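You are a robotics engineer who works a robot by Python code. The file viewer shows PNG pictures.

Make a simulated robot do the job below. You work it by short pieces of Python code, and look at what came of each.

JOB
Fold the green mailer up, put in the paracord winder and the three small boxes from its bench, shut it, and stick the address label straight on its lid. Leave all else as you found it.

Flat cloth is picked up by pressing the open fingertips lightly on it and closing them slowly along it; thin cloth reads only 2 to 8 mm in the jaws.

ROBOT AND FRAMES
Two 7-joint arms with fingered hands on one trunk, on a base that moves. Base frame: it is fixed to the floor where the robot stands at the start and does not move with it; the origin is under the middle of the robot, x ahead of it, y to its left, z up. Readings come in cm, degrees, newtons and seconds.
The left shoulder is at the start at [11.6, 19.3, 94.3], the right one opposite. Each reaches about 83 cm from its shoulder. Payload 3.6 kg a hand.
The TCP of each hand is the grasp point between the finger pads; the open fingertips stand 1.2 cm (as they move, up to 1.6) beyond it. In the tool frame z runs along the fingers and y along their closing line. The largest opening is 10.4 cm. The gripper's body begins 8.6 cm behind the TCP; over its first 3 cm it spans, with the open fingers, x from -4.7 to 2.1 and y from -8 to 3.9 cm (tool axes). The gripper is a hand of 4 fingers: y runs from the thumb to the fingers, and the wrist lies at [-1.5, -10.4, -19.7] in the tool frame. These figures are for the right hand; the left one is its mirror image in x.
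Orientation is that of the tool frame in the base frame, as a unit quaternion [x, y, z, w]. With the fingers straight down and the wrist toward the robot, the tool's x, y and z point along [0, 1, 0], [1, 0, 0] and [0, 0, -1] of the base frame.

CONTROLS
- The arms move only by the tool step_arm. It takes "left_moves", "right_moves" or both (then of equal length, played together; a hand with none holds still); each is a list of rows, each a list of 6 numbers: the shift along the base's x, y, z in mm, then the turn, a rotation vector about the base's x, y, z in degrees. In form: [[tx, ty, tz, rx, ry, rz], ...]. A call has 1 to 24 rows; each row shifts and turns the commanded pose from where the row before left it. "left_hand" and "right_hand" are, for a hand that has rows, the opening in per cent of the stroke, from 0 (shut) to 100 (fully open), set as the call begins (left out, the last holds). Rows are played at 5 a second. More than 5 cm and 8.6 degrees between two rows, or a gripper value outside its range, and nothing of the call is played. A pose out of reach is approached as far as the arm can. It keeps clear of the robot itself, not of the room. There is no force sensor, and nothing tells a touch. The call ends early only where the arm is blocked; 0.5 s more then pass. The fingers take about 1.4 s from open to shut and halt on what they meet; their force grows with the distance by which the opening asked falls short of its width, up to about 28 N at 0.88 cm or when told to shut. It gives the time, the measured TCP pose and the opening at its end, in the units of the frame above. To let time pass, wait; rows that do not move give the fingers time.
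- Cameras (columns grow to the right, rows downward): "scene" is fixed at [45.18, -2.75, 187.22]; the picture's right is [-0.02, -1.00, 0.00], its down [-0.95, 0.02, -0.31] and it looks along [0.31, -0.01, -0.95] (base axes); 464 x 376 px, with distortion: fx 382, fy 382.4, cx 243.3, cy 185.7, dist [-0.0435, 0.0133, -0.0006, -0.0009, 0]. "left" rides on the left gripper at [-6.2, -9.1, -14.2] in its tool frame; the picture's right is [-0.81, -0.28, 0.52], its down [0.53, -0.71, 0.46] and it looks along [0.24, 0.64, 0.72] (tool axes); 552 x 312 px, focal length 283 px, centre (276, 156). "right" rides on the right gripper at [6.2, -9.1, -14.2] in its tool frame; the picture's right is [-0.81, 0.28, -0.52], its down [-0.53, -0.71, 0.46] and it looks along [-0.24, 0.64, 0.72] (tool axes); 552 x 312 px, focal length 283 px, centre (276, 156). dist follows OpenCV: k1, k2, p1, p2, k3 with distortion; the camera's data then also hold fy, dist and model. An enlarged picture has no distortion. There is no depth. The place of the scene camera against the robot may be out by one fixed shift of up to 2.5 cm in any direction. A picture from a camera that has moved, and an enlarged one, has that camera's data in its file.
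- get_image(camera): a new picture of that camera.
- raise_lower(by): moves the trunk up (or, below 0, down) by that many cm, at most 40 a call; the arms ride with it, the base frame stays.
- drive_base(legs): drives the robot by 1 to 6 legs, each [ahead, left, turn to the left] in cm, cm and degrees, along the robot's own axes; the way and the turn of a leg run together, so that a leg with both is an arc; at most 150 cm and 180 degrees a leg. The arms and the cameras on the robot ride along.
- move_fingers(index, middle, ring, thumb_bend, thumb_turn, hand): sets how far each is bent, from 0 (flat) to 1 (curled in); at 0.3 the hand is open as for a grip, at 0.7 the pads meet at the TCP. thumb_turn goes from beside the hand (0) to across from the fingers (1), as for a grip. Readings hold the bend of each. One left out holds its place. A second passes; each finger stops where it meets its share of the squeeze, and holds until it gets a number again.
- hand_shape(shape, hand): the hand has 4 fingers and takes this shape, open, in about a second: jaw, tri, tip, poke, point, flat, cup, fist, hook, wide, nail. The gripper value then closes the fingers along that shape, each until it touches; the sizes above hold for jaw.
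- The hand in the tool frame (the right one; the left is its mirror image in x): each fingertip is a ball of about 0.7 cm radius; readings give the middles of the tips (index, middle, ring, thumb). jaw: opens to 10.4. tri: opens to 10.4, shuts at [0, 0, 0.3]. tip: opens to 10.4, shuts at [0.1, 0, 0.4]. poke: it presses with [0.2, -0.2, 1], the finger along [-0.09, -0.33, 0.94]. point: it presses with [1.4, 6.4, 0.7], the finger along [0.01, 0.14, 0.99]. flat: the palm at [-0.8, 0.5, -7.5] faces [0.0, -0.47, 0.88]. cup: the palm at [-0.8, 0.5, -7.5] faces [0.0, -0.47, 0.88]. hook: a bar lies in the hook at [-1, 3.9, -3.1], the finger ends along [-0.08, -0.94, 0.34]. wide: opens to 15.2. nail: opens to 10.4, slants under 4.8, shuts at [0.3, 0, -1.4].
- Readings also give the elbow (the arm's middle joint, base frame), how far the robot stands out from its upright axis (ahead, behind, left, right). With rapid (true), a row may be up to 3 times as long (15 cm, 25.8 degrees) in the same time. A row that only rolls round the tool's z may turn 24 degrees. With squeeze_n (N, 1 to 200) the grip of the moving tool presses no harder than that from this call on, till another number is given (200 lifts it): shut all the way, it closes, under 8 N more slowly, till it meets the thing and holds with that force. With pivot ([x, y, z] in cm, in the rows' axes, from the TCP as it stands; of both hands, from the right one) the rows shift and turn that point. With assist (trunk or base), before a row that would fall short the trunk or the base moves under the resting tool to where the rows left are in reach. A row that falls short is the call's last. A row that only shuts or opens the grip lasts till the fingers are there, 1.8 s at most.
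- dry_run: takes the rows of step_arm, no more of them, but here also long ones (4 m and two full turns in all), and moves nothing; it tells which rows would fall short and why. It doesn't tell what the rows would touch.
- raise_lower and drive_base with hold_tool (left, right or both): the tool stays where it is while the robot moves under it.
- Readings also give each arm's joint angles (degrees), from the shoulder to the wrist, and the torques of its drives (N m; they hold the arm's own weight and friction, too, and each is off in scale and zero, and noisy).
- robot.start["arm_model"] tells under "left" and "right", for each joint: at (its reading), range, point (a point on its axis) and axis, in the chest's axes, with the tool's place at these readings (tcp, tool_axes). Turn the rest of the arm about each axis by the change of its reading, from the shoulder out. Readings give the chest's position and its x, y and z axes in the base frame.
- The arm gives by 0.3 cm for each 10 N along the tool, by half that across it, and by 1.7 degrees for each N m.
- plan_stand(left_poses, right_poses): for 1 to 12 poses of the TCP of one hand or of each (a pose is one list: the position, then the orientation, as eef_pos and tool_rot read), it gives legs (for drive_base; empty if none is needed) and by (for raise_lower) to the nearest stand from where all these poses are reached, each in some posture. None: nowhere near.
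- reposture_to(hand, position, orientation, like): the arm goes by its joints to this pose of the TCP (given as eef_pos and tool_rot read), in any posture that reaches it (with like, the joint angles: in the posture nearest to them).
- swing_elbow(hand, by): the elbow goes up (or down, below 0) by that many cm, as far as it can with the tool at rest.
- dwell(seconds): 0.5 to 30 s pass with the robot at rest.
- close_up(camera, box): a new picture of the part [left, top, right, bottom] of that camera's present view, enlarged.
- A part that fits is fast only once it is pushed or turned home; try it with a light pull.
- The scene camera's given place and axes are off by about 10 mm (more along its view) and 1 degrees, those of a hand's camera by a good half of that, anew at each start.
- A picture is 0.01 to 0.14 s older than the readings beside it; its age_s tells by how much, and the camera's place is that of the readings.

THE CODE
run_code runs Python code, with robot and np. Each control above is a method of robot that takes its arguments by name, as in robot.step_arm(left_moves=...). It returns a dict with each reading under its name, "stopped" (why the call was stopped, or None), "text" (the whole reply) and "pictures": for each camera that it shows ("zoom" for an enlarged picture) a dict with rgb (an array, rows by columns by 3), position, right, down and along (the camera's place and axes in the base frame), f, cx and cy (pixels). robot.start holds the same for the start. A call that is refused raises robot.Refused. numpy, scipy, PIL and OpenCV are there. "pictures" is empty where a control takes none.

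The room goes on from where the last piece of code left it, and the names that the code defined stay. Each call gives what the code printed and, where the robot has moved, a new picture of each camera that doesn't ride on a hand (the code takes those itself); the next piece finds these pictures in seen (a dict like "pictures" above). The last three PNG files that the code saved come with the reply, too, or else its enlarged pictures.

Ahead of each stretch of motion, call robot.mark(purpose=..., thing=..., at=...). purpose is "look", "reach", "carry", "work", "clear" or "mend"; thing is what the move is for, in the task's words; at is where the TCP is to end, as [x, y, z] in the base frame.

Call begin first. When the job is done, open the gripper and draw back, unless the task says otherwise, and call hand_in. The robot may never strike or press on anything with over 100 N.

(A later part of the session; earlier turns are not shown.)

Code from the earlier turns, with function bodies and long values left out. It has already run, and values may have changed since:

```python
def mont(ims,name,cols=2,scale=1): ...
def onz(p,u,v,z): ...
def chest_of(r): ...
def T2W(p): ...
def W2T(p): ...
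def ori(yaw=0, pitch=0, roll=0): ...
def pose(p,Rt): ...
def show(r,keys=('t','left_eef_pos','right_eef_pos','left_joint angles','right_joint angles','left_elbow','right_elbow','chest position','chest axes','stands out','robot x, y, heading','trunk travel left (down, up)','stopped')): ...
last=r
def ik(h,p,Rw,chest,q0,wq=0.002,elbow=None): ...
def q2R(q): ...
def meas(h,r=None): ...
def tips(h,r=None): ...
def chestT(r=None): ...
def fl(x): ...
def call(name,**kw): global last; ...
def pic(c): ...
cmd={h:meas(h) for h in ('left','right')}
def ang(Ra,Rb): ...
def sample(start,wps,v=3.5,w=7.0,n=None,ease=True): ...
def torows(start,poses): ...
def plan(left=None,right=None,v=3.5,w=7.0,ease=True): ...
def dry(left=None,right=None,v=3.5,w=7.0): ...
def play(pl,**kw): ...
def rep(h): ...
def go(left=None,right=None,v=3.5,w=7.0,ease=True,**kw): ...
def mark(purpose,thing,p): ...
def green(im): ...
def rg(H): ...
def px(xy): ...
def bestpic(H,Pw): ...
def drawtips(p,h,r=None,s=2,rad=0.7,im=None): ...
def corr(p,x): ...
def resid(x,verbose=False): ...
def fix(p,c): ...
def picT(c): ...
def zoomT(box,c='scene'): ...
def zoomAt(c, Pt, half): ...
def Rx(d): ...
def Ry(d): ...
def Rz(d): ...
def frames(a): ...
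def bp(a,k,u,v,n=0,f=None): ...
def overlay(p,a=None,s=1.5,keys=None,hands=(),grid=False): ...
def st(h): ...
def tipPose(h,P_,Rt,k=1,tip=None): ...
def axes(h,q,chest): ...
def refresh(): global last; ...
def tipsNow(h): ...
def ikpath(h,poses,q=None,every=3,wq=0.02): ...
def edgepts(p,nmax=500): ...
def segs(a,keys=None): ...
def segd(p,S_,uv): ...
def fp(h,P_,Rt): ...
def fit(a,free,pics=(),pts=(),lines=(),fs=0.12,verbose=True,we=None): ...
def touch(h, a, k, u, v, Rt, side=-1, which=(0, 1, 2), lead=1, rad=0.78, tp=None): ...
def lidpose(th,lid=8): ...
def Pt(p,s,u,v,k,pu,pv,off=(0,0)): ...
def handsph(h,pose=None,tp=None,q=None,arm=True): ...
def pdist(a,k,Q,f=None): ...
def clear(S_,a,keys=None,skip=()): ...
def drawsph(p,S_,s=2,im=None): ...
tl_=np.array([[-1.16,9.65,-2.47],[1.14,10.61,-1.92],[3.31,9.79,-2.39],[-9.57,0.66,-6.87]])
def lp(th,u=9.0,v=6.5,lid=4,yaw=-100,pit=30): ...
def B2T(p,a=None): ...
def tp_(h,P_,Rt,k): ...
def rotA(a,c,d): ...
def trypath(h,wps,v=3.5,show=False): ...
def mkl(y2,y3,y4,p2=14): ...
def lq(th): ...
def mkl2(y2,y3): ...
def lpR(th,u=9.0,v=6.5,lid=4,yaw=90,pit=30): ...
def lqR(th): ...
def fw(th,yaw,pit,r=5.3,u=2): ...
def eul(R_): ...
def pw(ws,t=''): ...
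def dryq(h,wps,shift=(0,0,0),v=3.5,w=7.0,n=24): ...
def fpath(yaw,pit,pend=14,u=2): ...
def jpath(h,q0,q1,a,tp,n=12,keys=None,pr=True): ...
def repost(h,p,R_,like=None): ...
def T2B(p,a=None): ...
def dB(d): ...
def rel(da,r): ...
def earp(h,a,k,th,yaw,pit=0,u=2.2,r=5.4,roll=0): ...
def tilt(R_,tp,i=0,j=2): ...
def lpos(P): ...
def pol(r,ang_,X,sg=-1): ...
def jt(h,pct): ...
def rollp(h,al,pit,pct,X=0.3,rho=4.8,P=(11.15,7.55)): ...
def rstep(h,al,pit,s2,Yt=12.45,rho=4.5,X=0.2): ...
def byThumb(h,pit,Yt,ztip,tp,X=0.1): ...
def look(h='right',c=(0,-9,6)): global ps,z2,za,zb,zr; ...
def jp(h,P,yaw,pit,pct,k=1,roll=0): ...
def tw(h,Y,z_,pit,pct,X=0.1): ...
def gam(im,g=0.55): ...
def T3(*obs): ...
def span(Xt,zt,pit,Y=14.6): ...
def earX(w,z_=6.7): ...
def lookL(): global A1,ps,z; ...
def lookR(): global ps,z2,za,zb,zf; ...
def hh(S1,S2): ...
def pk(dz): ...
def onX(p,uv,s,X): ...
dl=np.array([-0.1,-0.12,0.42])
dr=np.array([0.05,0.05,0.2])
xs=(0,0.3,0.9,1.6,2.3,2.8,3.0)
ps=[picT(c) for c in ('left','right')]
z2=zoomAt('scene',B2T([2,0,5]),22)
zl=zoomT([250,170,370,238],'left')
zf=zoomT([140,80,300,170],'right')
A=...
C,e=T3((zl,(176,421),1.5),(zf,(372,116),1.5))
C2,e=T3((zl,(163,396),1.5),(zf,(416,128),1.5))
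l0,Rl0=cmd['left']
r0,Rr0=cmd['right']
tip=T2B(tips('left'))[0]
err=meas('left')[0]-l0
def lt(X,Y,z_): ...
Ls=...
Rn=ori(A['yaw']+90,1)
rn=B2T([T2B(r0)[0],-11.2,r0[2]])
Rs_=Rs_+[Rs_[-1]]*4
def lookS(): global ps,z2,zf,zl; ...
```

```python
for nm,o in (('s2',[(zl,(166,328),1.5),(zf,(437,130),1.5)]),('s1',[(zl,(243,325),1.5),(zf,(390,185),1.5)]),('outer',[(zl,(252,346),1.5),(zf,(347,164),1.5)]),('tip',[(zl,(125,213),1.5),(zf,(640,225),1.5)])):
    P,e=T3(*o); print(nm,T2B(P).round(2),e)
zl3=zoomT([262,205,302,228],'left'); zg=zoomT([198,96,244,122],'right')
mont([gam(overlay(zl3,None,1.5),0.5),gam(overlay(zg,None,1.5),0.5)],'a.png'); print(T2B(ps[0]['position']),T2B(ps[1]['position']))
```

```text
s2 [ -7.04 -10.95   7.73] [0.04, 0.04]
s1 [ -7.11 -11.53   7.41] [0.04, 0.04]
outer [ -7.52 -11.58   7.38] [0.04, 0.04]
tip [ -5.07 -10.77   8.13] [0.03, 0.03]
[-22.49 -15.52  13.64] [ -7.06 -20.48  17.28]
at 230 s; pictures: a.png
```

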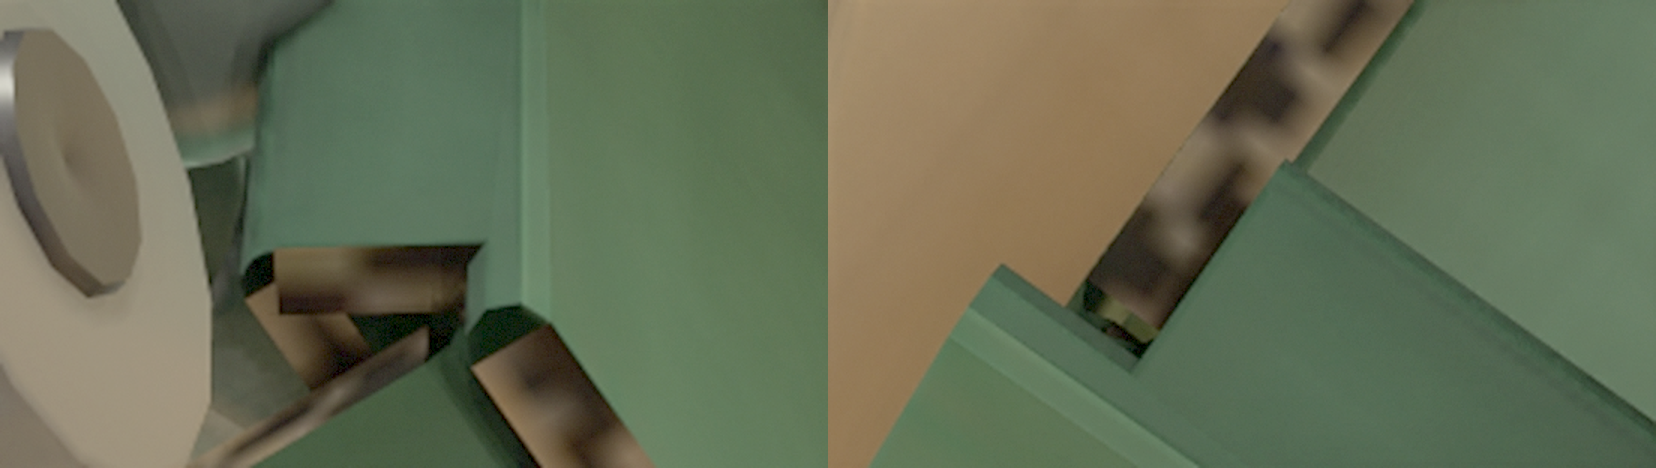

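```python
l0,Rl0=cmd['left']; r0,Rr0=cmd['right']
r=play({'left':[(l0+dB([0.05,-0.06,-0.25]),Rl0),(l0+dB([0.1,-0.12,-0.5]),Rl0),(l0+dB([0.1,-0.12,-0.5]),Rl0)],'right':[(r0+[0,0,-0.1],Rr0),(r0+[0,0,-0.2],Rr0),(r0+[0,0,-0.2],Rr0)]}); print(T2B(tips('left')).round(2)[0],T2B(tips('right')).round(2).tolist()); st('left')
def lookS():
    global ps,zl,zf,z2,zl3
    ps=[picT(c) for c in ('left','right')]; z2=zoomAt('scene',B2T([0,-9,5]),10)
    zl3=zoomAt('left',B2T([-7.1,-11.2,7.4]),1.6); zf=zoomT([140,80,300,170],'right')
    mont([gam(overlay(z2,None,1.5)),gam(overlay(zl3,None,1.5)),gam(overlay(zf,None,1.5)),gam(overlay(ps[0],None,1.5))],'a.png')
lookS()
```

```text
left t 231.3 at [-16.57 -11.59   8.03] err [-0.22  0.07  1.01] rot err [-0.3 -0.6 -0. ] w 0.01 q [73.7, 17.8, -89.0, 118.7, -27.4, -78.8, 78.5]
right t 231.3 at [-12.37 -13.43   3.34] err [ 0.02 -0.1   0.14] rot err [-0.3 -0.1  0.2] w 1.02 q [126.5, 47.2, -126.5, 97.4, -52.7, 28.9, 125.9]
[ -5.04 -10.92   7.88] [[-1.52, -10.27, 3.09], [0.15, -10.53, 3.11], [1.85, -10.47, 3.32], [-0.92, -12.34, 3.11]]
left bend [0.7, 0.93, 0.95, 1.0, 1.0] tips [[-0.28, 0.24, 0.38], [0.96, -0.39, -4.66], [2.55, -0.68, -5.52], [-0.58, -0.34, -4.13]] tq [4.09, 0.62, 1.26, -1.05, 2.06, 0.07, -0.15] 
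 tipsT [[-16.28, -12.0, 7.88], [-19.24, -9.55, 11.42], [-19.4, -7.79, 11.91], [-19.44, -11.12, 11.04]]
at 232 s; pictures: scene, a.png
```

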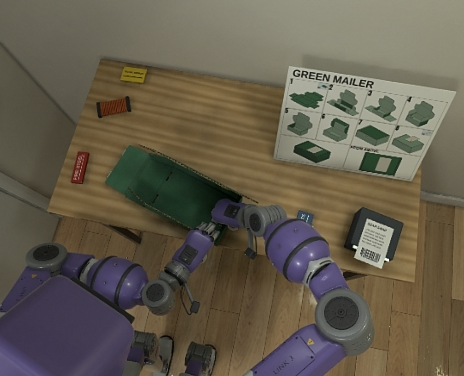

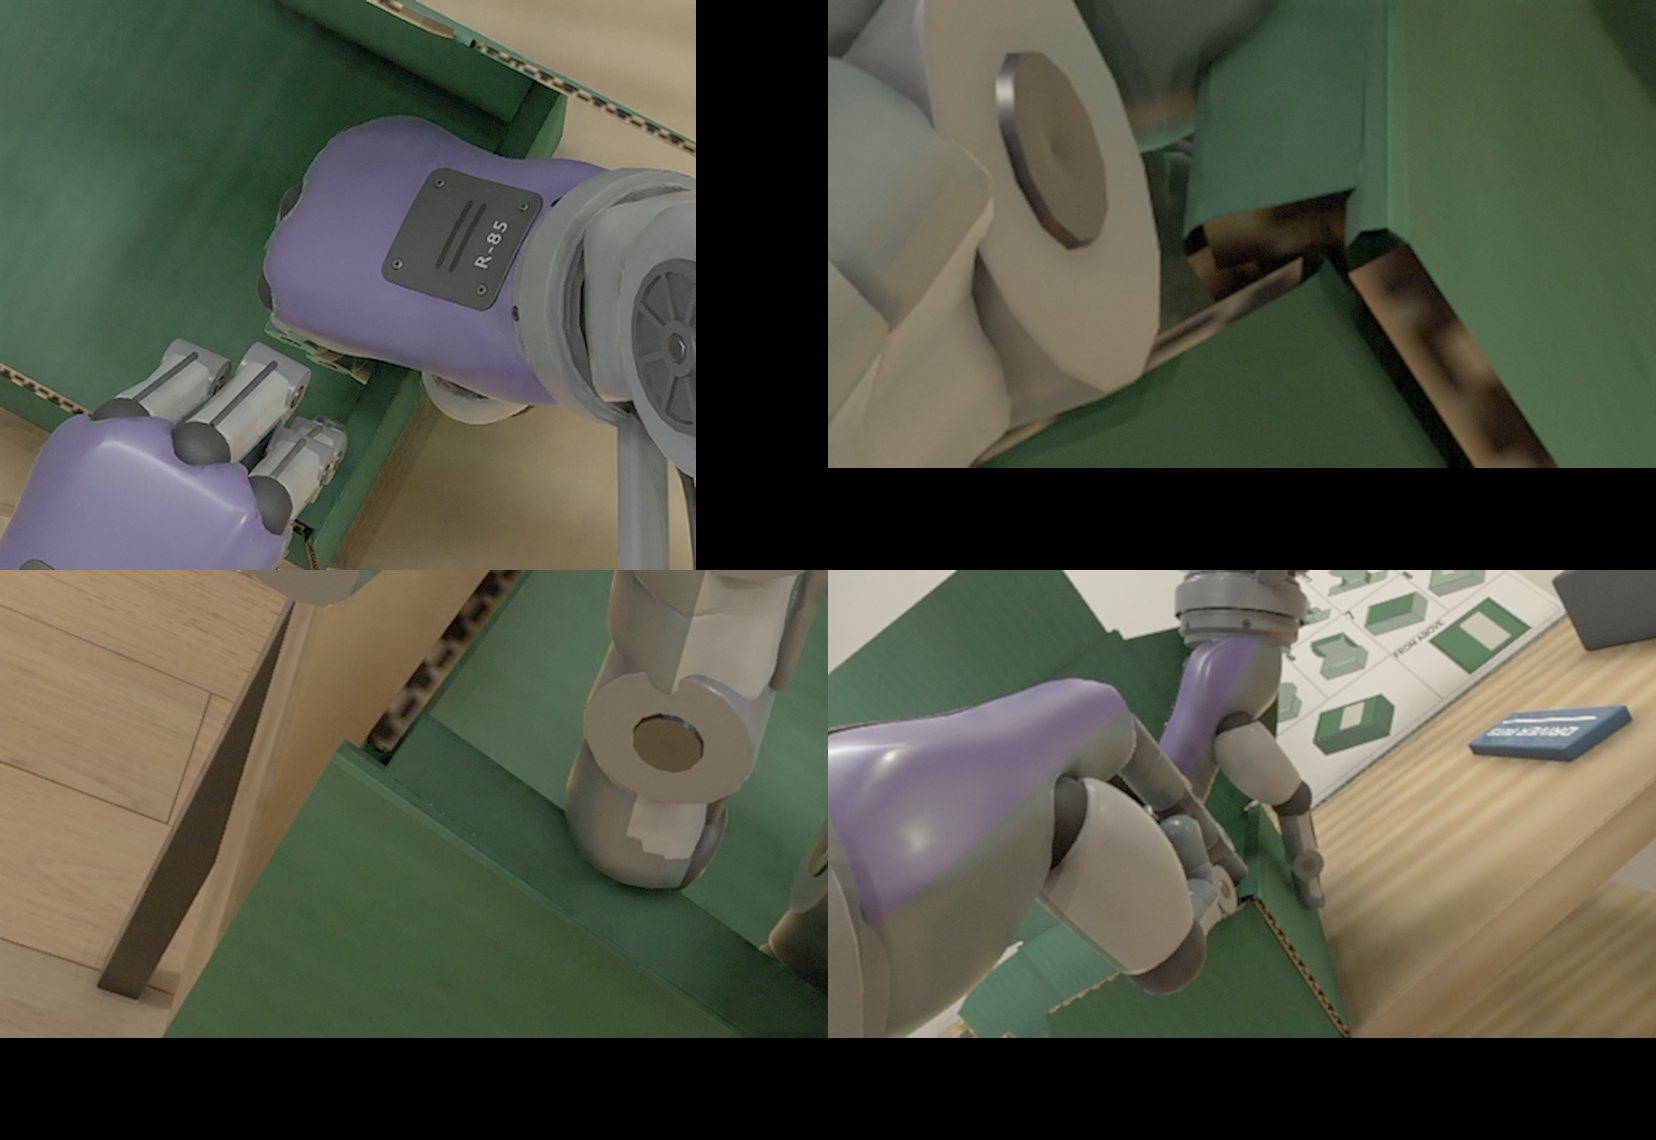

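```python
l0,Rl0=cmd['left']; r0,Rr0=cmd['right']
r=play({'left':[(l0+dB([0.05,0.02,-0.2]),Rl0),(l0+dB([0.12,0.03,-0.4]),Rl0),(l0+dB([0.12,0.03,-0.4]),Rl0)],'right':[(r0+[0,0,-0.08],Rr0),(r0+[0,0,-0.15],Rr0),(r0+[0,0,-0.15],Rr0)]}); print(T2B(tips('left')).round(2)[0],T2B(tips('right')).round(2).tolist()); st('left')
print([l for l in r['text'].split('\n') if not l.startswith(('left','right','chest','t:','trunk','robot x','stands'))])
lookS()
```

```text
left t 232.3 at [-16.45 -11.67   7.93] err [-0.23 -0.01  1.31] rot err [-0.6 -0.8 -0.3] w 0.01 q [73.5, 17.8, -88.9, 118.3, -27.8, -78.3, 78.8]
right t 232.3 at [-12.35 -13.51   3.24] err [ 0.04 -0.18  0.19] rot err [-0.2 -0.2  0.2] w 0.89 q [126.3, 47.2, -126.4, 97.3, -52.7, 28.9, 125.7]
[ -4.97 -10.94   7.76] [[-1.48, -10.34, 2.99], [0.22, -10.46, 2.97], [1.89, -10.54, 3.22], [-0.93, -12.54, 2.96]]
left bend [0.71, 0.93, 0.95, 1.0, 1.0] tips [[-0.26, 0.17, 0.36], [0.96, -0.39, -4.66], [2.55, -0.68, -5.52], [-0.58, -0.34, -4.13]] tq [2.55, 0.95, -0.49, -2.96, 2.77, -0.17, -0.22] 
 tipsT [[-16.21, -12.04, 7.76], [-19.13, -9.6, 11.3], [-19.27, -7.84, 11.78], [-19.33, -11.17, 10.93]]
[]
at 232 s; pictures: scene, a.png
```

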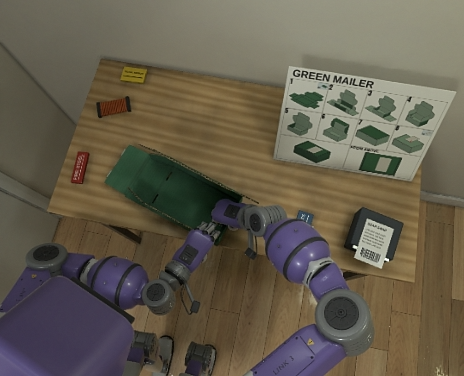

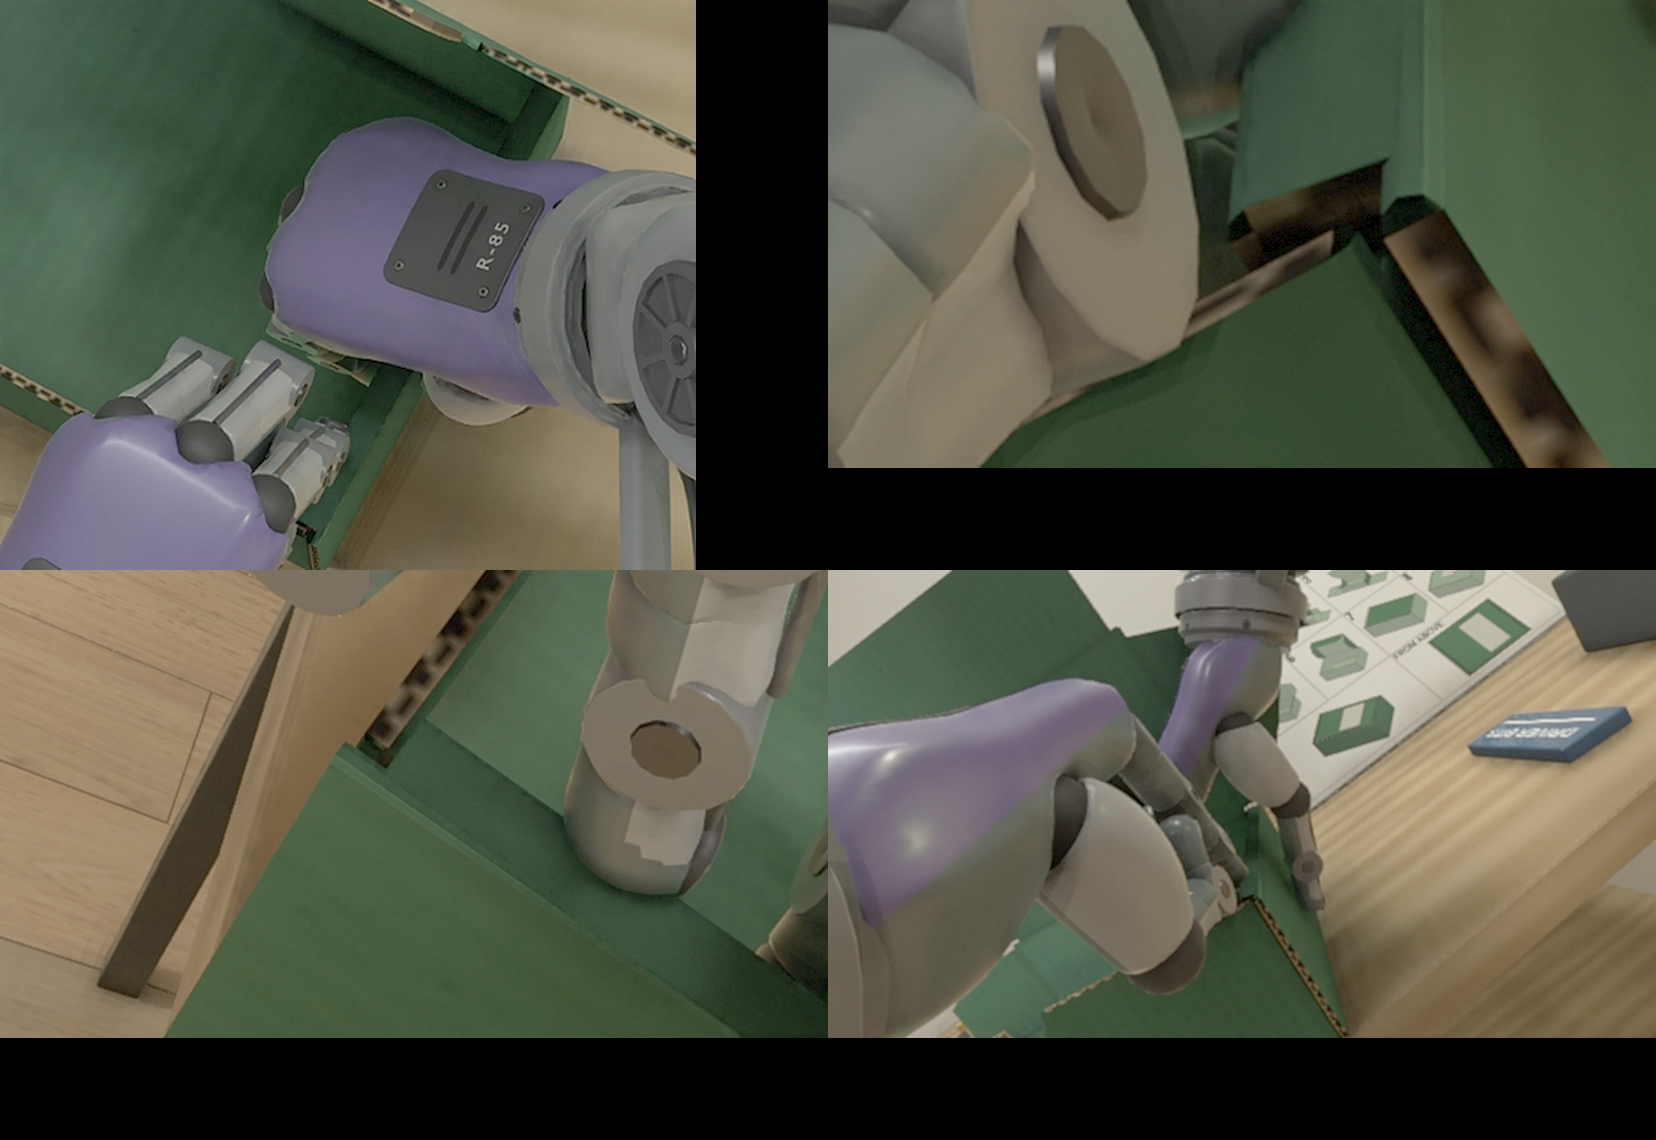

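```python
l0,Rl0=cmd['left']
mark('clear','green mailer: right inner wall',B2T([-4,5,13]))
r=go(left=[(l0+[0,0,2.2],Rl0,0.9)],ease=False); 
zl3=zoomAt('left',B2T([-7.1,-11.2,7.4]),1.6)
lw=[(B2T([-7.5,-6,12.5]),ori(A['yaw']-35,28)),(B2T([-4,4,13]),ori(A['yaw']-78,12))]
t=dryq('left',lw); print(t); Q=trypath('left',lw)
PK=np.array(last['left_fingertips']); SR=handsph('right')
cl=[(clear(handsph('left',(p,R_),PK,arm=False),A)[0],hh(handsph('left',(p,R_),PK,arm=False),SR)) for p,R_ in sample(cmd['left'],lw,3.2)]; print(min(c[0] for c in cl),min(c[1] for c in cl))
if t.startswith('every'):
    r=go(left=lw,v=3.2); rep('right')
    pl_=picT('left'); zt=zoomAt('left',B2T([0,-10.8,1.5]),8.5); zf=zoomT([140,80,300,170],'right')
    mont([gam(overlay(zl3,None,1.5)),gam(overlay(zt,None,1.5),0.45),gam(overlay(zf,None,1.5)),gam(overlay(pl_,None,1.5))],'a.png')
```

```text
left t 233.4 at [-16.21 -11.65   8.9 ] err [0.01 0.02 0.08] rot err [ 0.  -0.2 -0. ] w 0.01 q [74.2, 17.5, -87.5, 119.7, -25.3, -79.8, 76.5]
every row is in reach
left n 12 maxerr 0.1 at 7 maxstep [19.  9. 21.  7. 14. 17. 11.] min [  76.   20. -147.   90.  -22.  -77.   43.] max [148.  44. -86. 129.  48.  38.  75.] end [ 146.   23. -147.   90.   16.   38.   73.]
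(0.6, 'iR', 'f0') (np.float64(1.2), 'f1', 'palm')
left t 236.4 at [-11.29   2.22  13.09] err [0.12 0.08 0.09] rot err [-0.2 -0.2 -0.2] w 0.01 q [146.2, 23.0, -146.5, 90.0, 14.5, 38.8, 74.0]
right t 236.4 at [-12.15 -13.45   3.3 ] err [ 0.24 -0.11  0.25] rot err [-0.1  0.   0.2] w 0.87 q [126.8, 47.3, -126.5, 97.7, -52.7, 28.9, 126.1]
at 236 s; pictures: scene, a.png
```

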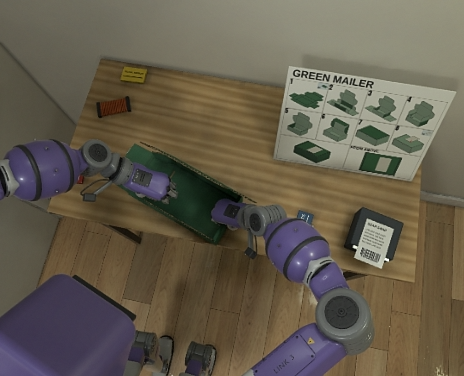

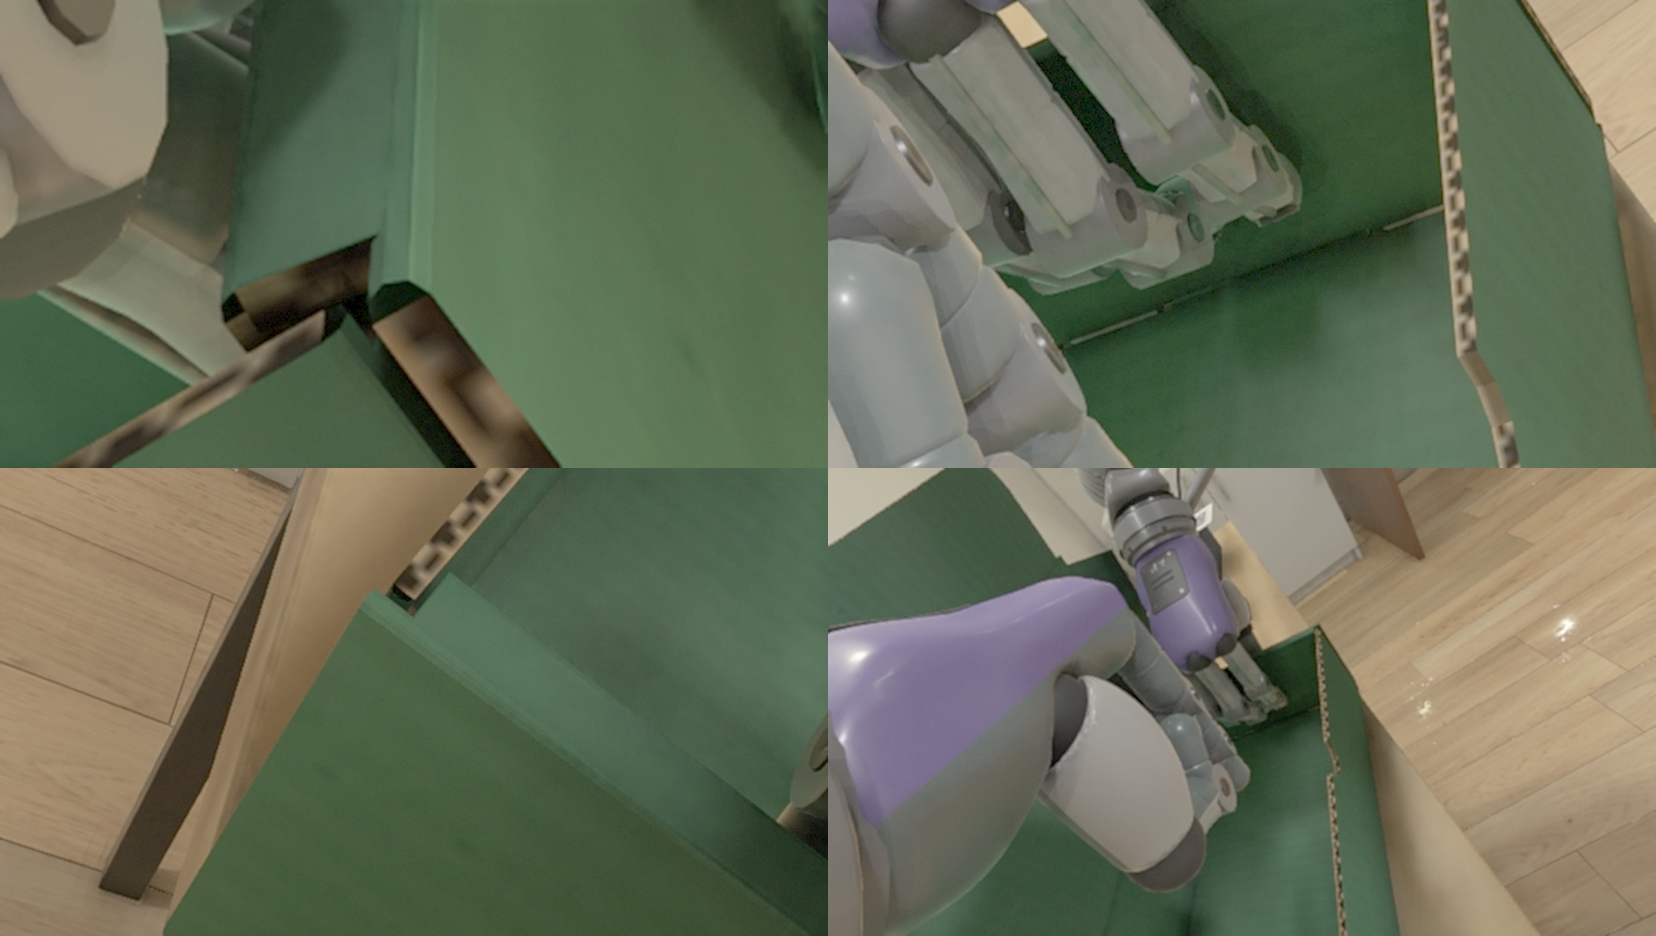

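```python
za=zoomAt('left',B2T([-3.3,-10.8,0.2]),2.2); zb=zoomAt('left',B2T([3.6,-10.8,0.2]),2.2)
mont([gam(overlay(za,None,1.5),0.4),gam(overlay(zb,None,1.5),0.4)],'a.png')
```

```text
at 236 s; pictures: a.png
```

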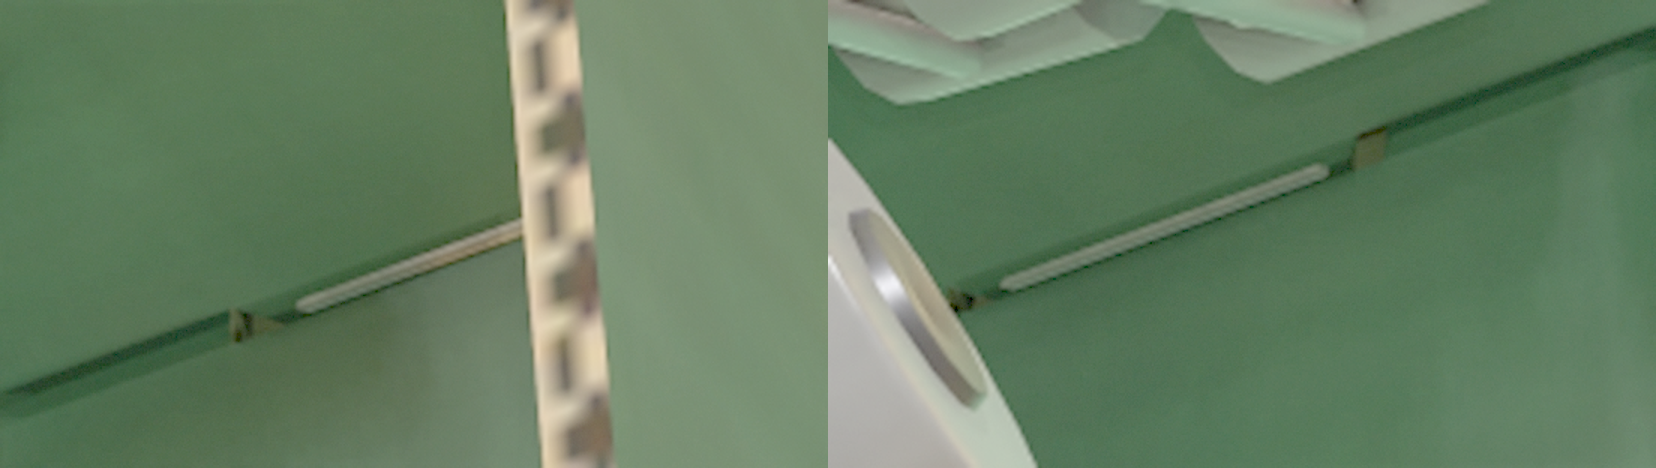

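```python
r0,Rr0=cmd['right']
mark('clear','green mailer: right side wall',r0+[0,0,0.3])
r=play({'right':[(r0+[0,0,0.25],Rr0)]*3},right_hand=32,squeeze_n=200); st('right')
za=zoomAt('left',B2T([-3.3,-10.8,0.2]),2.2); zb=zoomAt('left',B2T([3.6,-10.8,0.2]),2.2); zf=zoomT([140,80,300,170],'right')
ps=[picT(c) for c in ('left','right')]; z=zoomAt('scene',B2T([0,2,5]),24)
A1=fit(dict(A,s1R=82,s2R=98,F=89,B=89),['x','y','yaw','F','B','lid','eFL','eBL'],[z,ps[0],ps[1]])
mont([gam(overlay(za,None,1.5),0.4),gam(overlay(zb,None,1.5),0.4),gam(overlay(zf,None,1.5)),gam(overlay(z,A1,1.5),0.8)],'a.png')
```

```text
right t 237.5 at [-12.28 -13.4    3.18] err [ 0.11 -0.06 -0.12] rot err [0.1 0.1 0.2] w 3.01 q [126.9, 47.4, -126.7, 97.9, -52.8, 28.9, 126.3]
right bend [0.58, 0.59, 0.6, 0.58, 1.0] tips [[0.59, 2.17, 0.33], [-1.13, 2.19, 0.31], [-2.79, 2.01, 0.02], [0.09, -2.3, 0.32]] tq [10.78, -0.42, 8.77, 0.26, 0.42, -0.66, 0.03] 
 tipsT [[-12.3, -11.14, 2.89], [-10.63, -11.56, 2.91], [-9.07, -12.16, 3.19], [-12.96, -15.59, 2.82]]
{'x': -7.67, 'y': -3.14, 'yaw': -18.57, 'F': 87.74, 'B': 95.54, 'lid': 6.94, 'eFL': 0.82, 'eBL': 7.58} median res 0.035 n 827
at 237 s; pictures: scene, a.png
```

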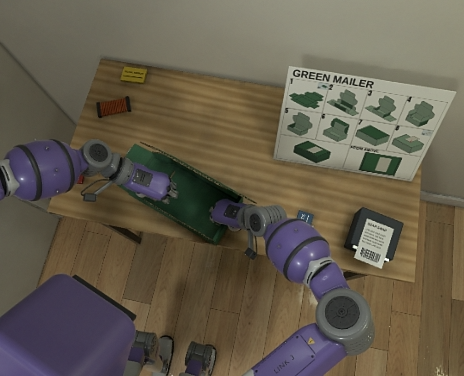

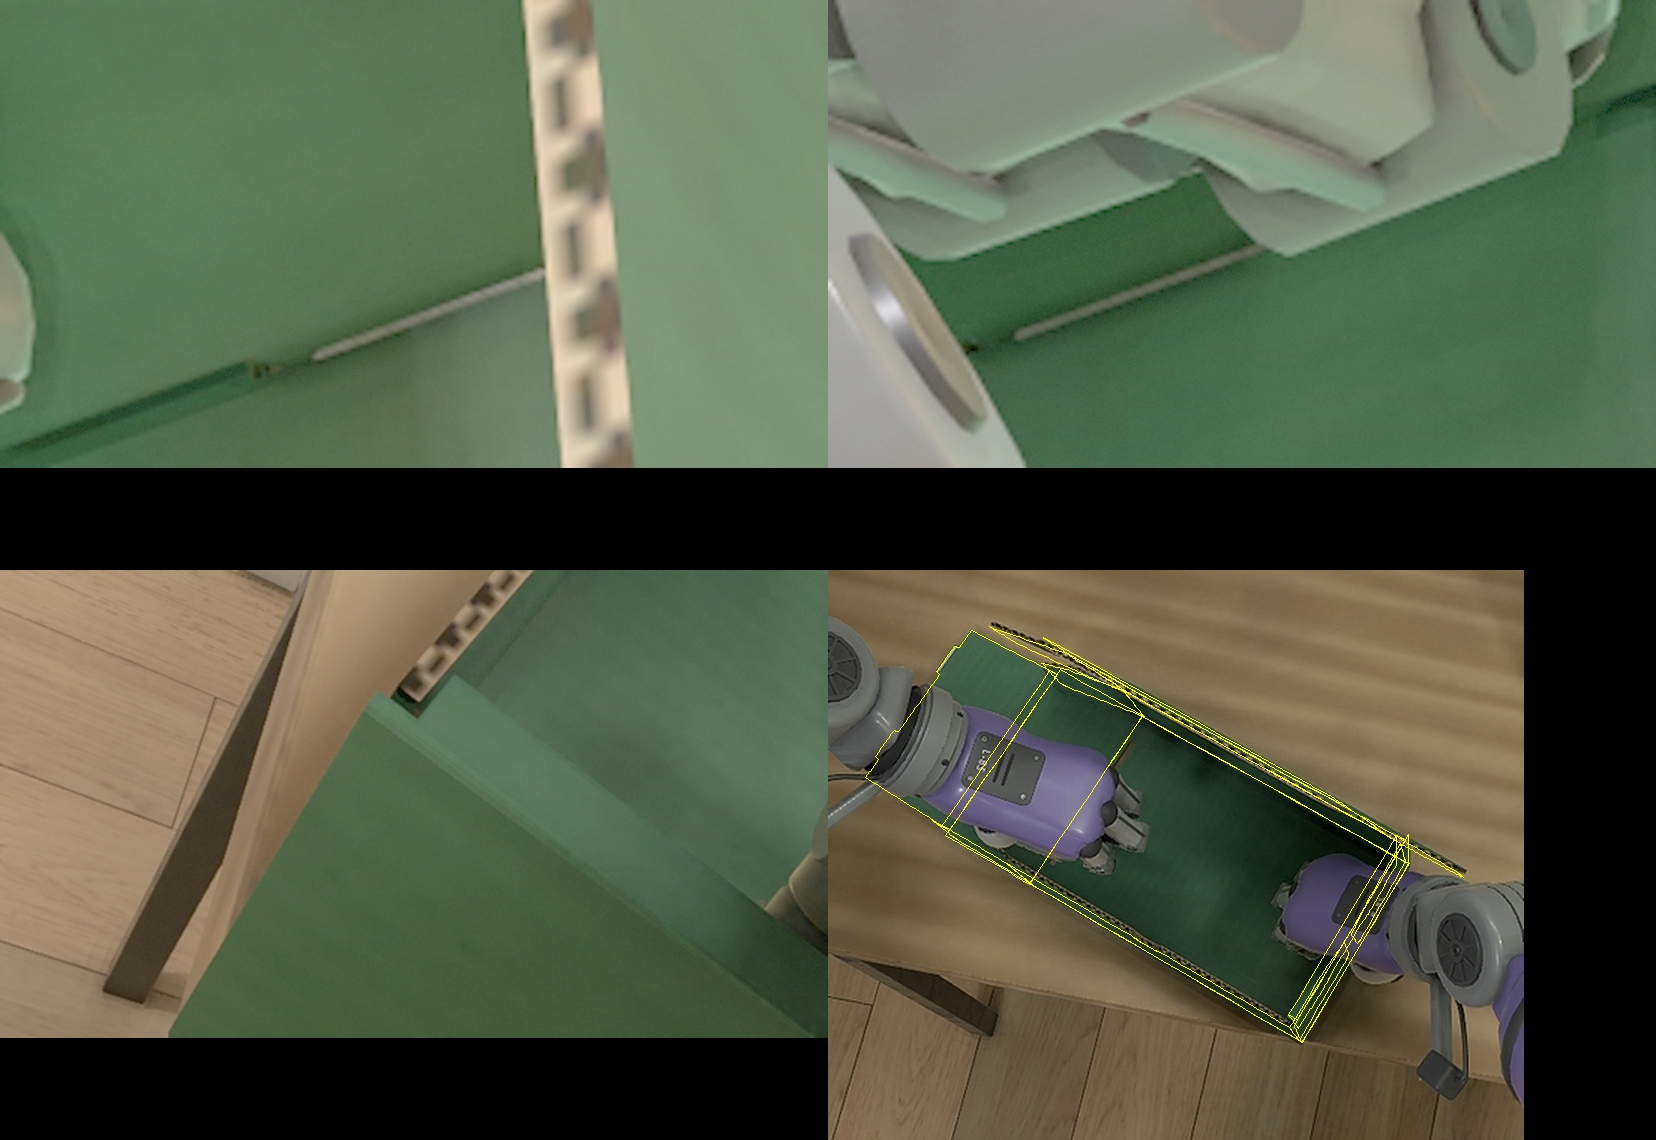

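```python
A=fit(dict(A1,F=88.5,B=89,lid=13,eFL=10,eBL=13),['x','y','yaw','F','lid','eFL','eBL'],[z,ps[0],ps[1]])
sc=picT('scene'); print('left wall foot',[onz(sc,u,v,-80.2).round() for u,v in ((2,178),(45,222),(0,232))])
Xp=T2B(cmd['right'][0])[0]
At=dict(A,x=-9.0,y=0.3,yaw=13)
def Bp(a,p): return B2T(p,a)
rw=[]
for s in np.linspace(0,1,5)[1:]:
    yaw=A['yaw']+s*(At['yaw']+3-A['yaw']); c=B2T([Xp,-11.2,3.15])*(1-s)+B2T([Xp,-11.2,3.15],At)*s
    rw.append((c,ori(yaw+90,1)))
Rpre=ori(At['yaw']-90,8)
lpre=(B2T([-13.5,18.5,3.2],At)-Rpre@tl_[1],Rpre); print(tl_,lpre[0])
lw=[(np.array([-22,12,13.5]),ori(-85,10)),(lpre[0]+[0,0,6],Rpre),lpre]
print(dryq('left',lw)); Q=trypath('left',lw); print(dryq('right',rw)); Q=trypath('right',rw)
pl=plan(left=lw,right=rw,v=3.2,w=4.0); n=len(pl['left']); print(n)
for i in range(n):
    p,R_=pl['right'][i]; yw=np.degrees(np.arctan2(R_[1,1],R_[0,1]))-90; a=dict(A,yaw=yw); o=p-Rz(yw)@np.array([Xp,-11.2,3.15]); a.update(x=o[0],y=o[1])
    print(round(yw),clear(handsph('left',pl['left'][i],PK,arm=False),a)[0],end='; ')
```

```text
{'x': -7.69, 'y': -3.14, 'yaw': -18.79, 'F': 92.13, 'lid': 12.16, 'eFL': -0.01, 'eBL': 13.09} median res 0.042 n 827
left wall foot [array([  4., 116., -80.]), array([-13.,  85., -80.]), array([-23., 106., -80.])]
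[[-1.16  9.65 -2.47]
 [ 1.14 10.61 -1.92]
 [ 3.31  9.79 -2.39]
 [-9.57  0.66 -6.87]] [-29.73  25.01  -0.18]
every row is in reach
left n 12 maxerr 0.1 at 4 maxstep [ 7.  9.  3.  8. 14.  8. 11.] min [ 131.   26. -147.   95.  -62.   27.   75.] max [ 156.   95. -140.  126.   13.   44.  116.] end [ 131.   87. -141.  119.  -54.   33.   98.]
every row is in reach
right n 6 maxerr 0.0 at 1 maxstep [3. 4. 5. 7. 3. 7. 8.] min [ 114.   32. -123.   65.  -51.   32.   90.] max [ 124.   46. -109.   95.  -43.   63.  122.] end [ 114.   32. -109.   65.  -43.   63.   90.]
13
-14 (5.1, 'F', 'f0'); -11 (5.1, 'F', 'f0'); -9 (6.0, 'F', 'f0'); -6 (7.2, 'F', 'f0'); -3 (8.6, 'F', 'f0'); -1 (8.8, 'eFL', 'f0'); 2 (8.8, 'eFL', 'f0'); 4 (8.5, 'eFL', 'f2'); 7 (8.5, 'eFL', 'f2'); 10 (8.9, 'eFL', 'f2'); 12 (8.7, 'iL', 'f0'); 15 (6.0, 'iL', 'f2'); 16 (4.3, 'iL', 'f2');
at 237 s; pictures: scene
```

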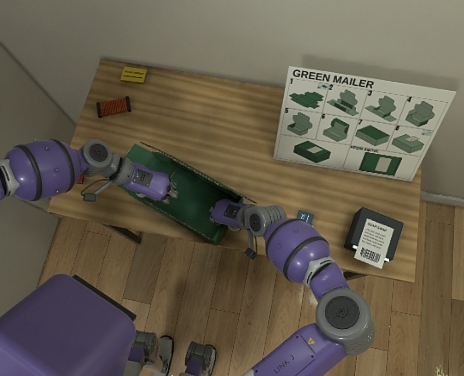

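```python
pr0=(B2T([Xp,-11.2,3.2]),ori(A['yaw']+90,1))
Rs_=[pr0]*3+sample(pr0,[(p+[0,0,0.1],R_) for p,R_ in rw],3.0,4.0)
Ls=sample(cmd['left'],lw,3.2,n=len(Rs_))
mark('carry','green mailer: turn left flap over the bench edge',rw[-1][0])
r=play({'left':Ls,'right':Rs_},right_hand=0,squeeze_n=16)
ps=[picT(c) for c in ('left','right')]; z=zoomAt('scene',[-9,4,4],28)
A1=fit(dict(At,F=88.5,eFL=11),['x','y','yaw','F','lid','eFL','eBL'],[z,ps[0],ps[1]])
mont([overlay(z,A1,1.5,hands=['left','right']),overlay(picT('scene'),None,1.5),overlay(ps[0],A1,1.5),overlay(ps[1],A1,1.5)],'a.png')
```

```text
left t 240.6 at [-29.68  24.98  -0.42] err [ 0.05 -0.03 -0.24] rot err [-0.  -0.1 -0.1] w 0.01 q [137.6, 87.1, -147.4, 119.2, -53.0, 32.0, 96.8]
right t 240.6 at [ -7.46 -10.77   3.19] err [ 0.15  0.1  -0.06] rot err [ 0.2 -0.1 -0.2] w 0.47 q [114.0, 31.6, -108.5, 65.4, -43.5, 62.9, 90.3]
{'x': -7.64, 'y': 0.19, 'yaw': 4.84, 'F': 80.68, 'lid': 15.5, 'eFL': 21.2, 'eBL': 15.83} median res 0.047 n 720
at 241 s; pictures: scene, a.png
```

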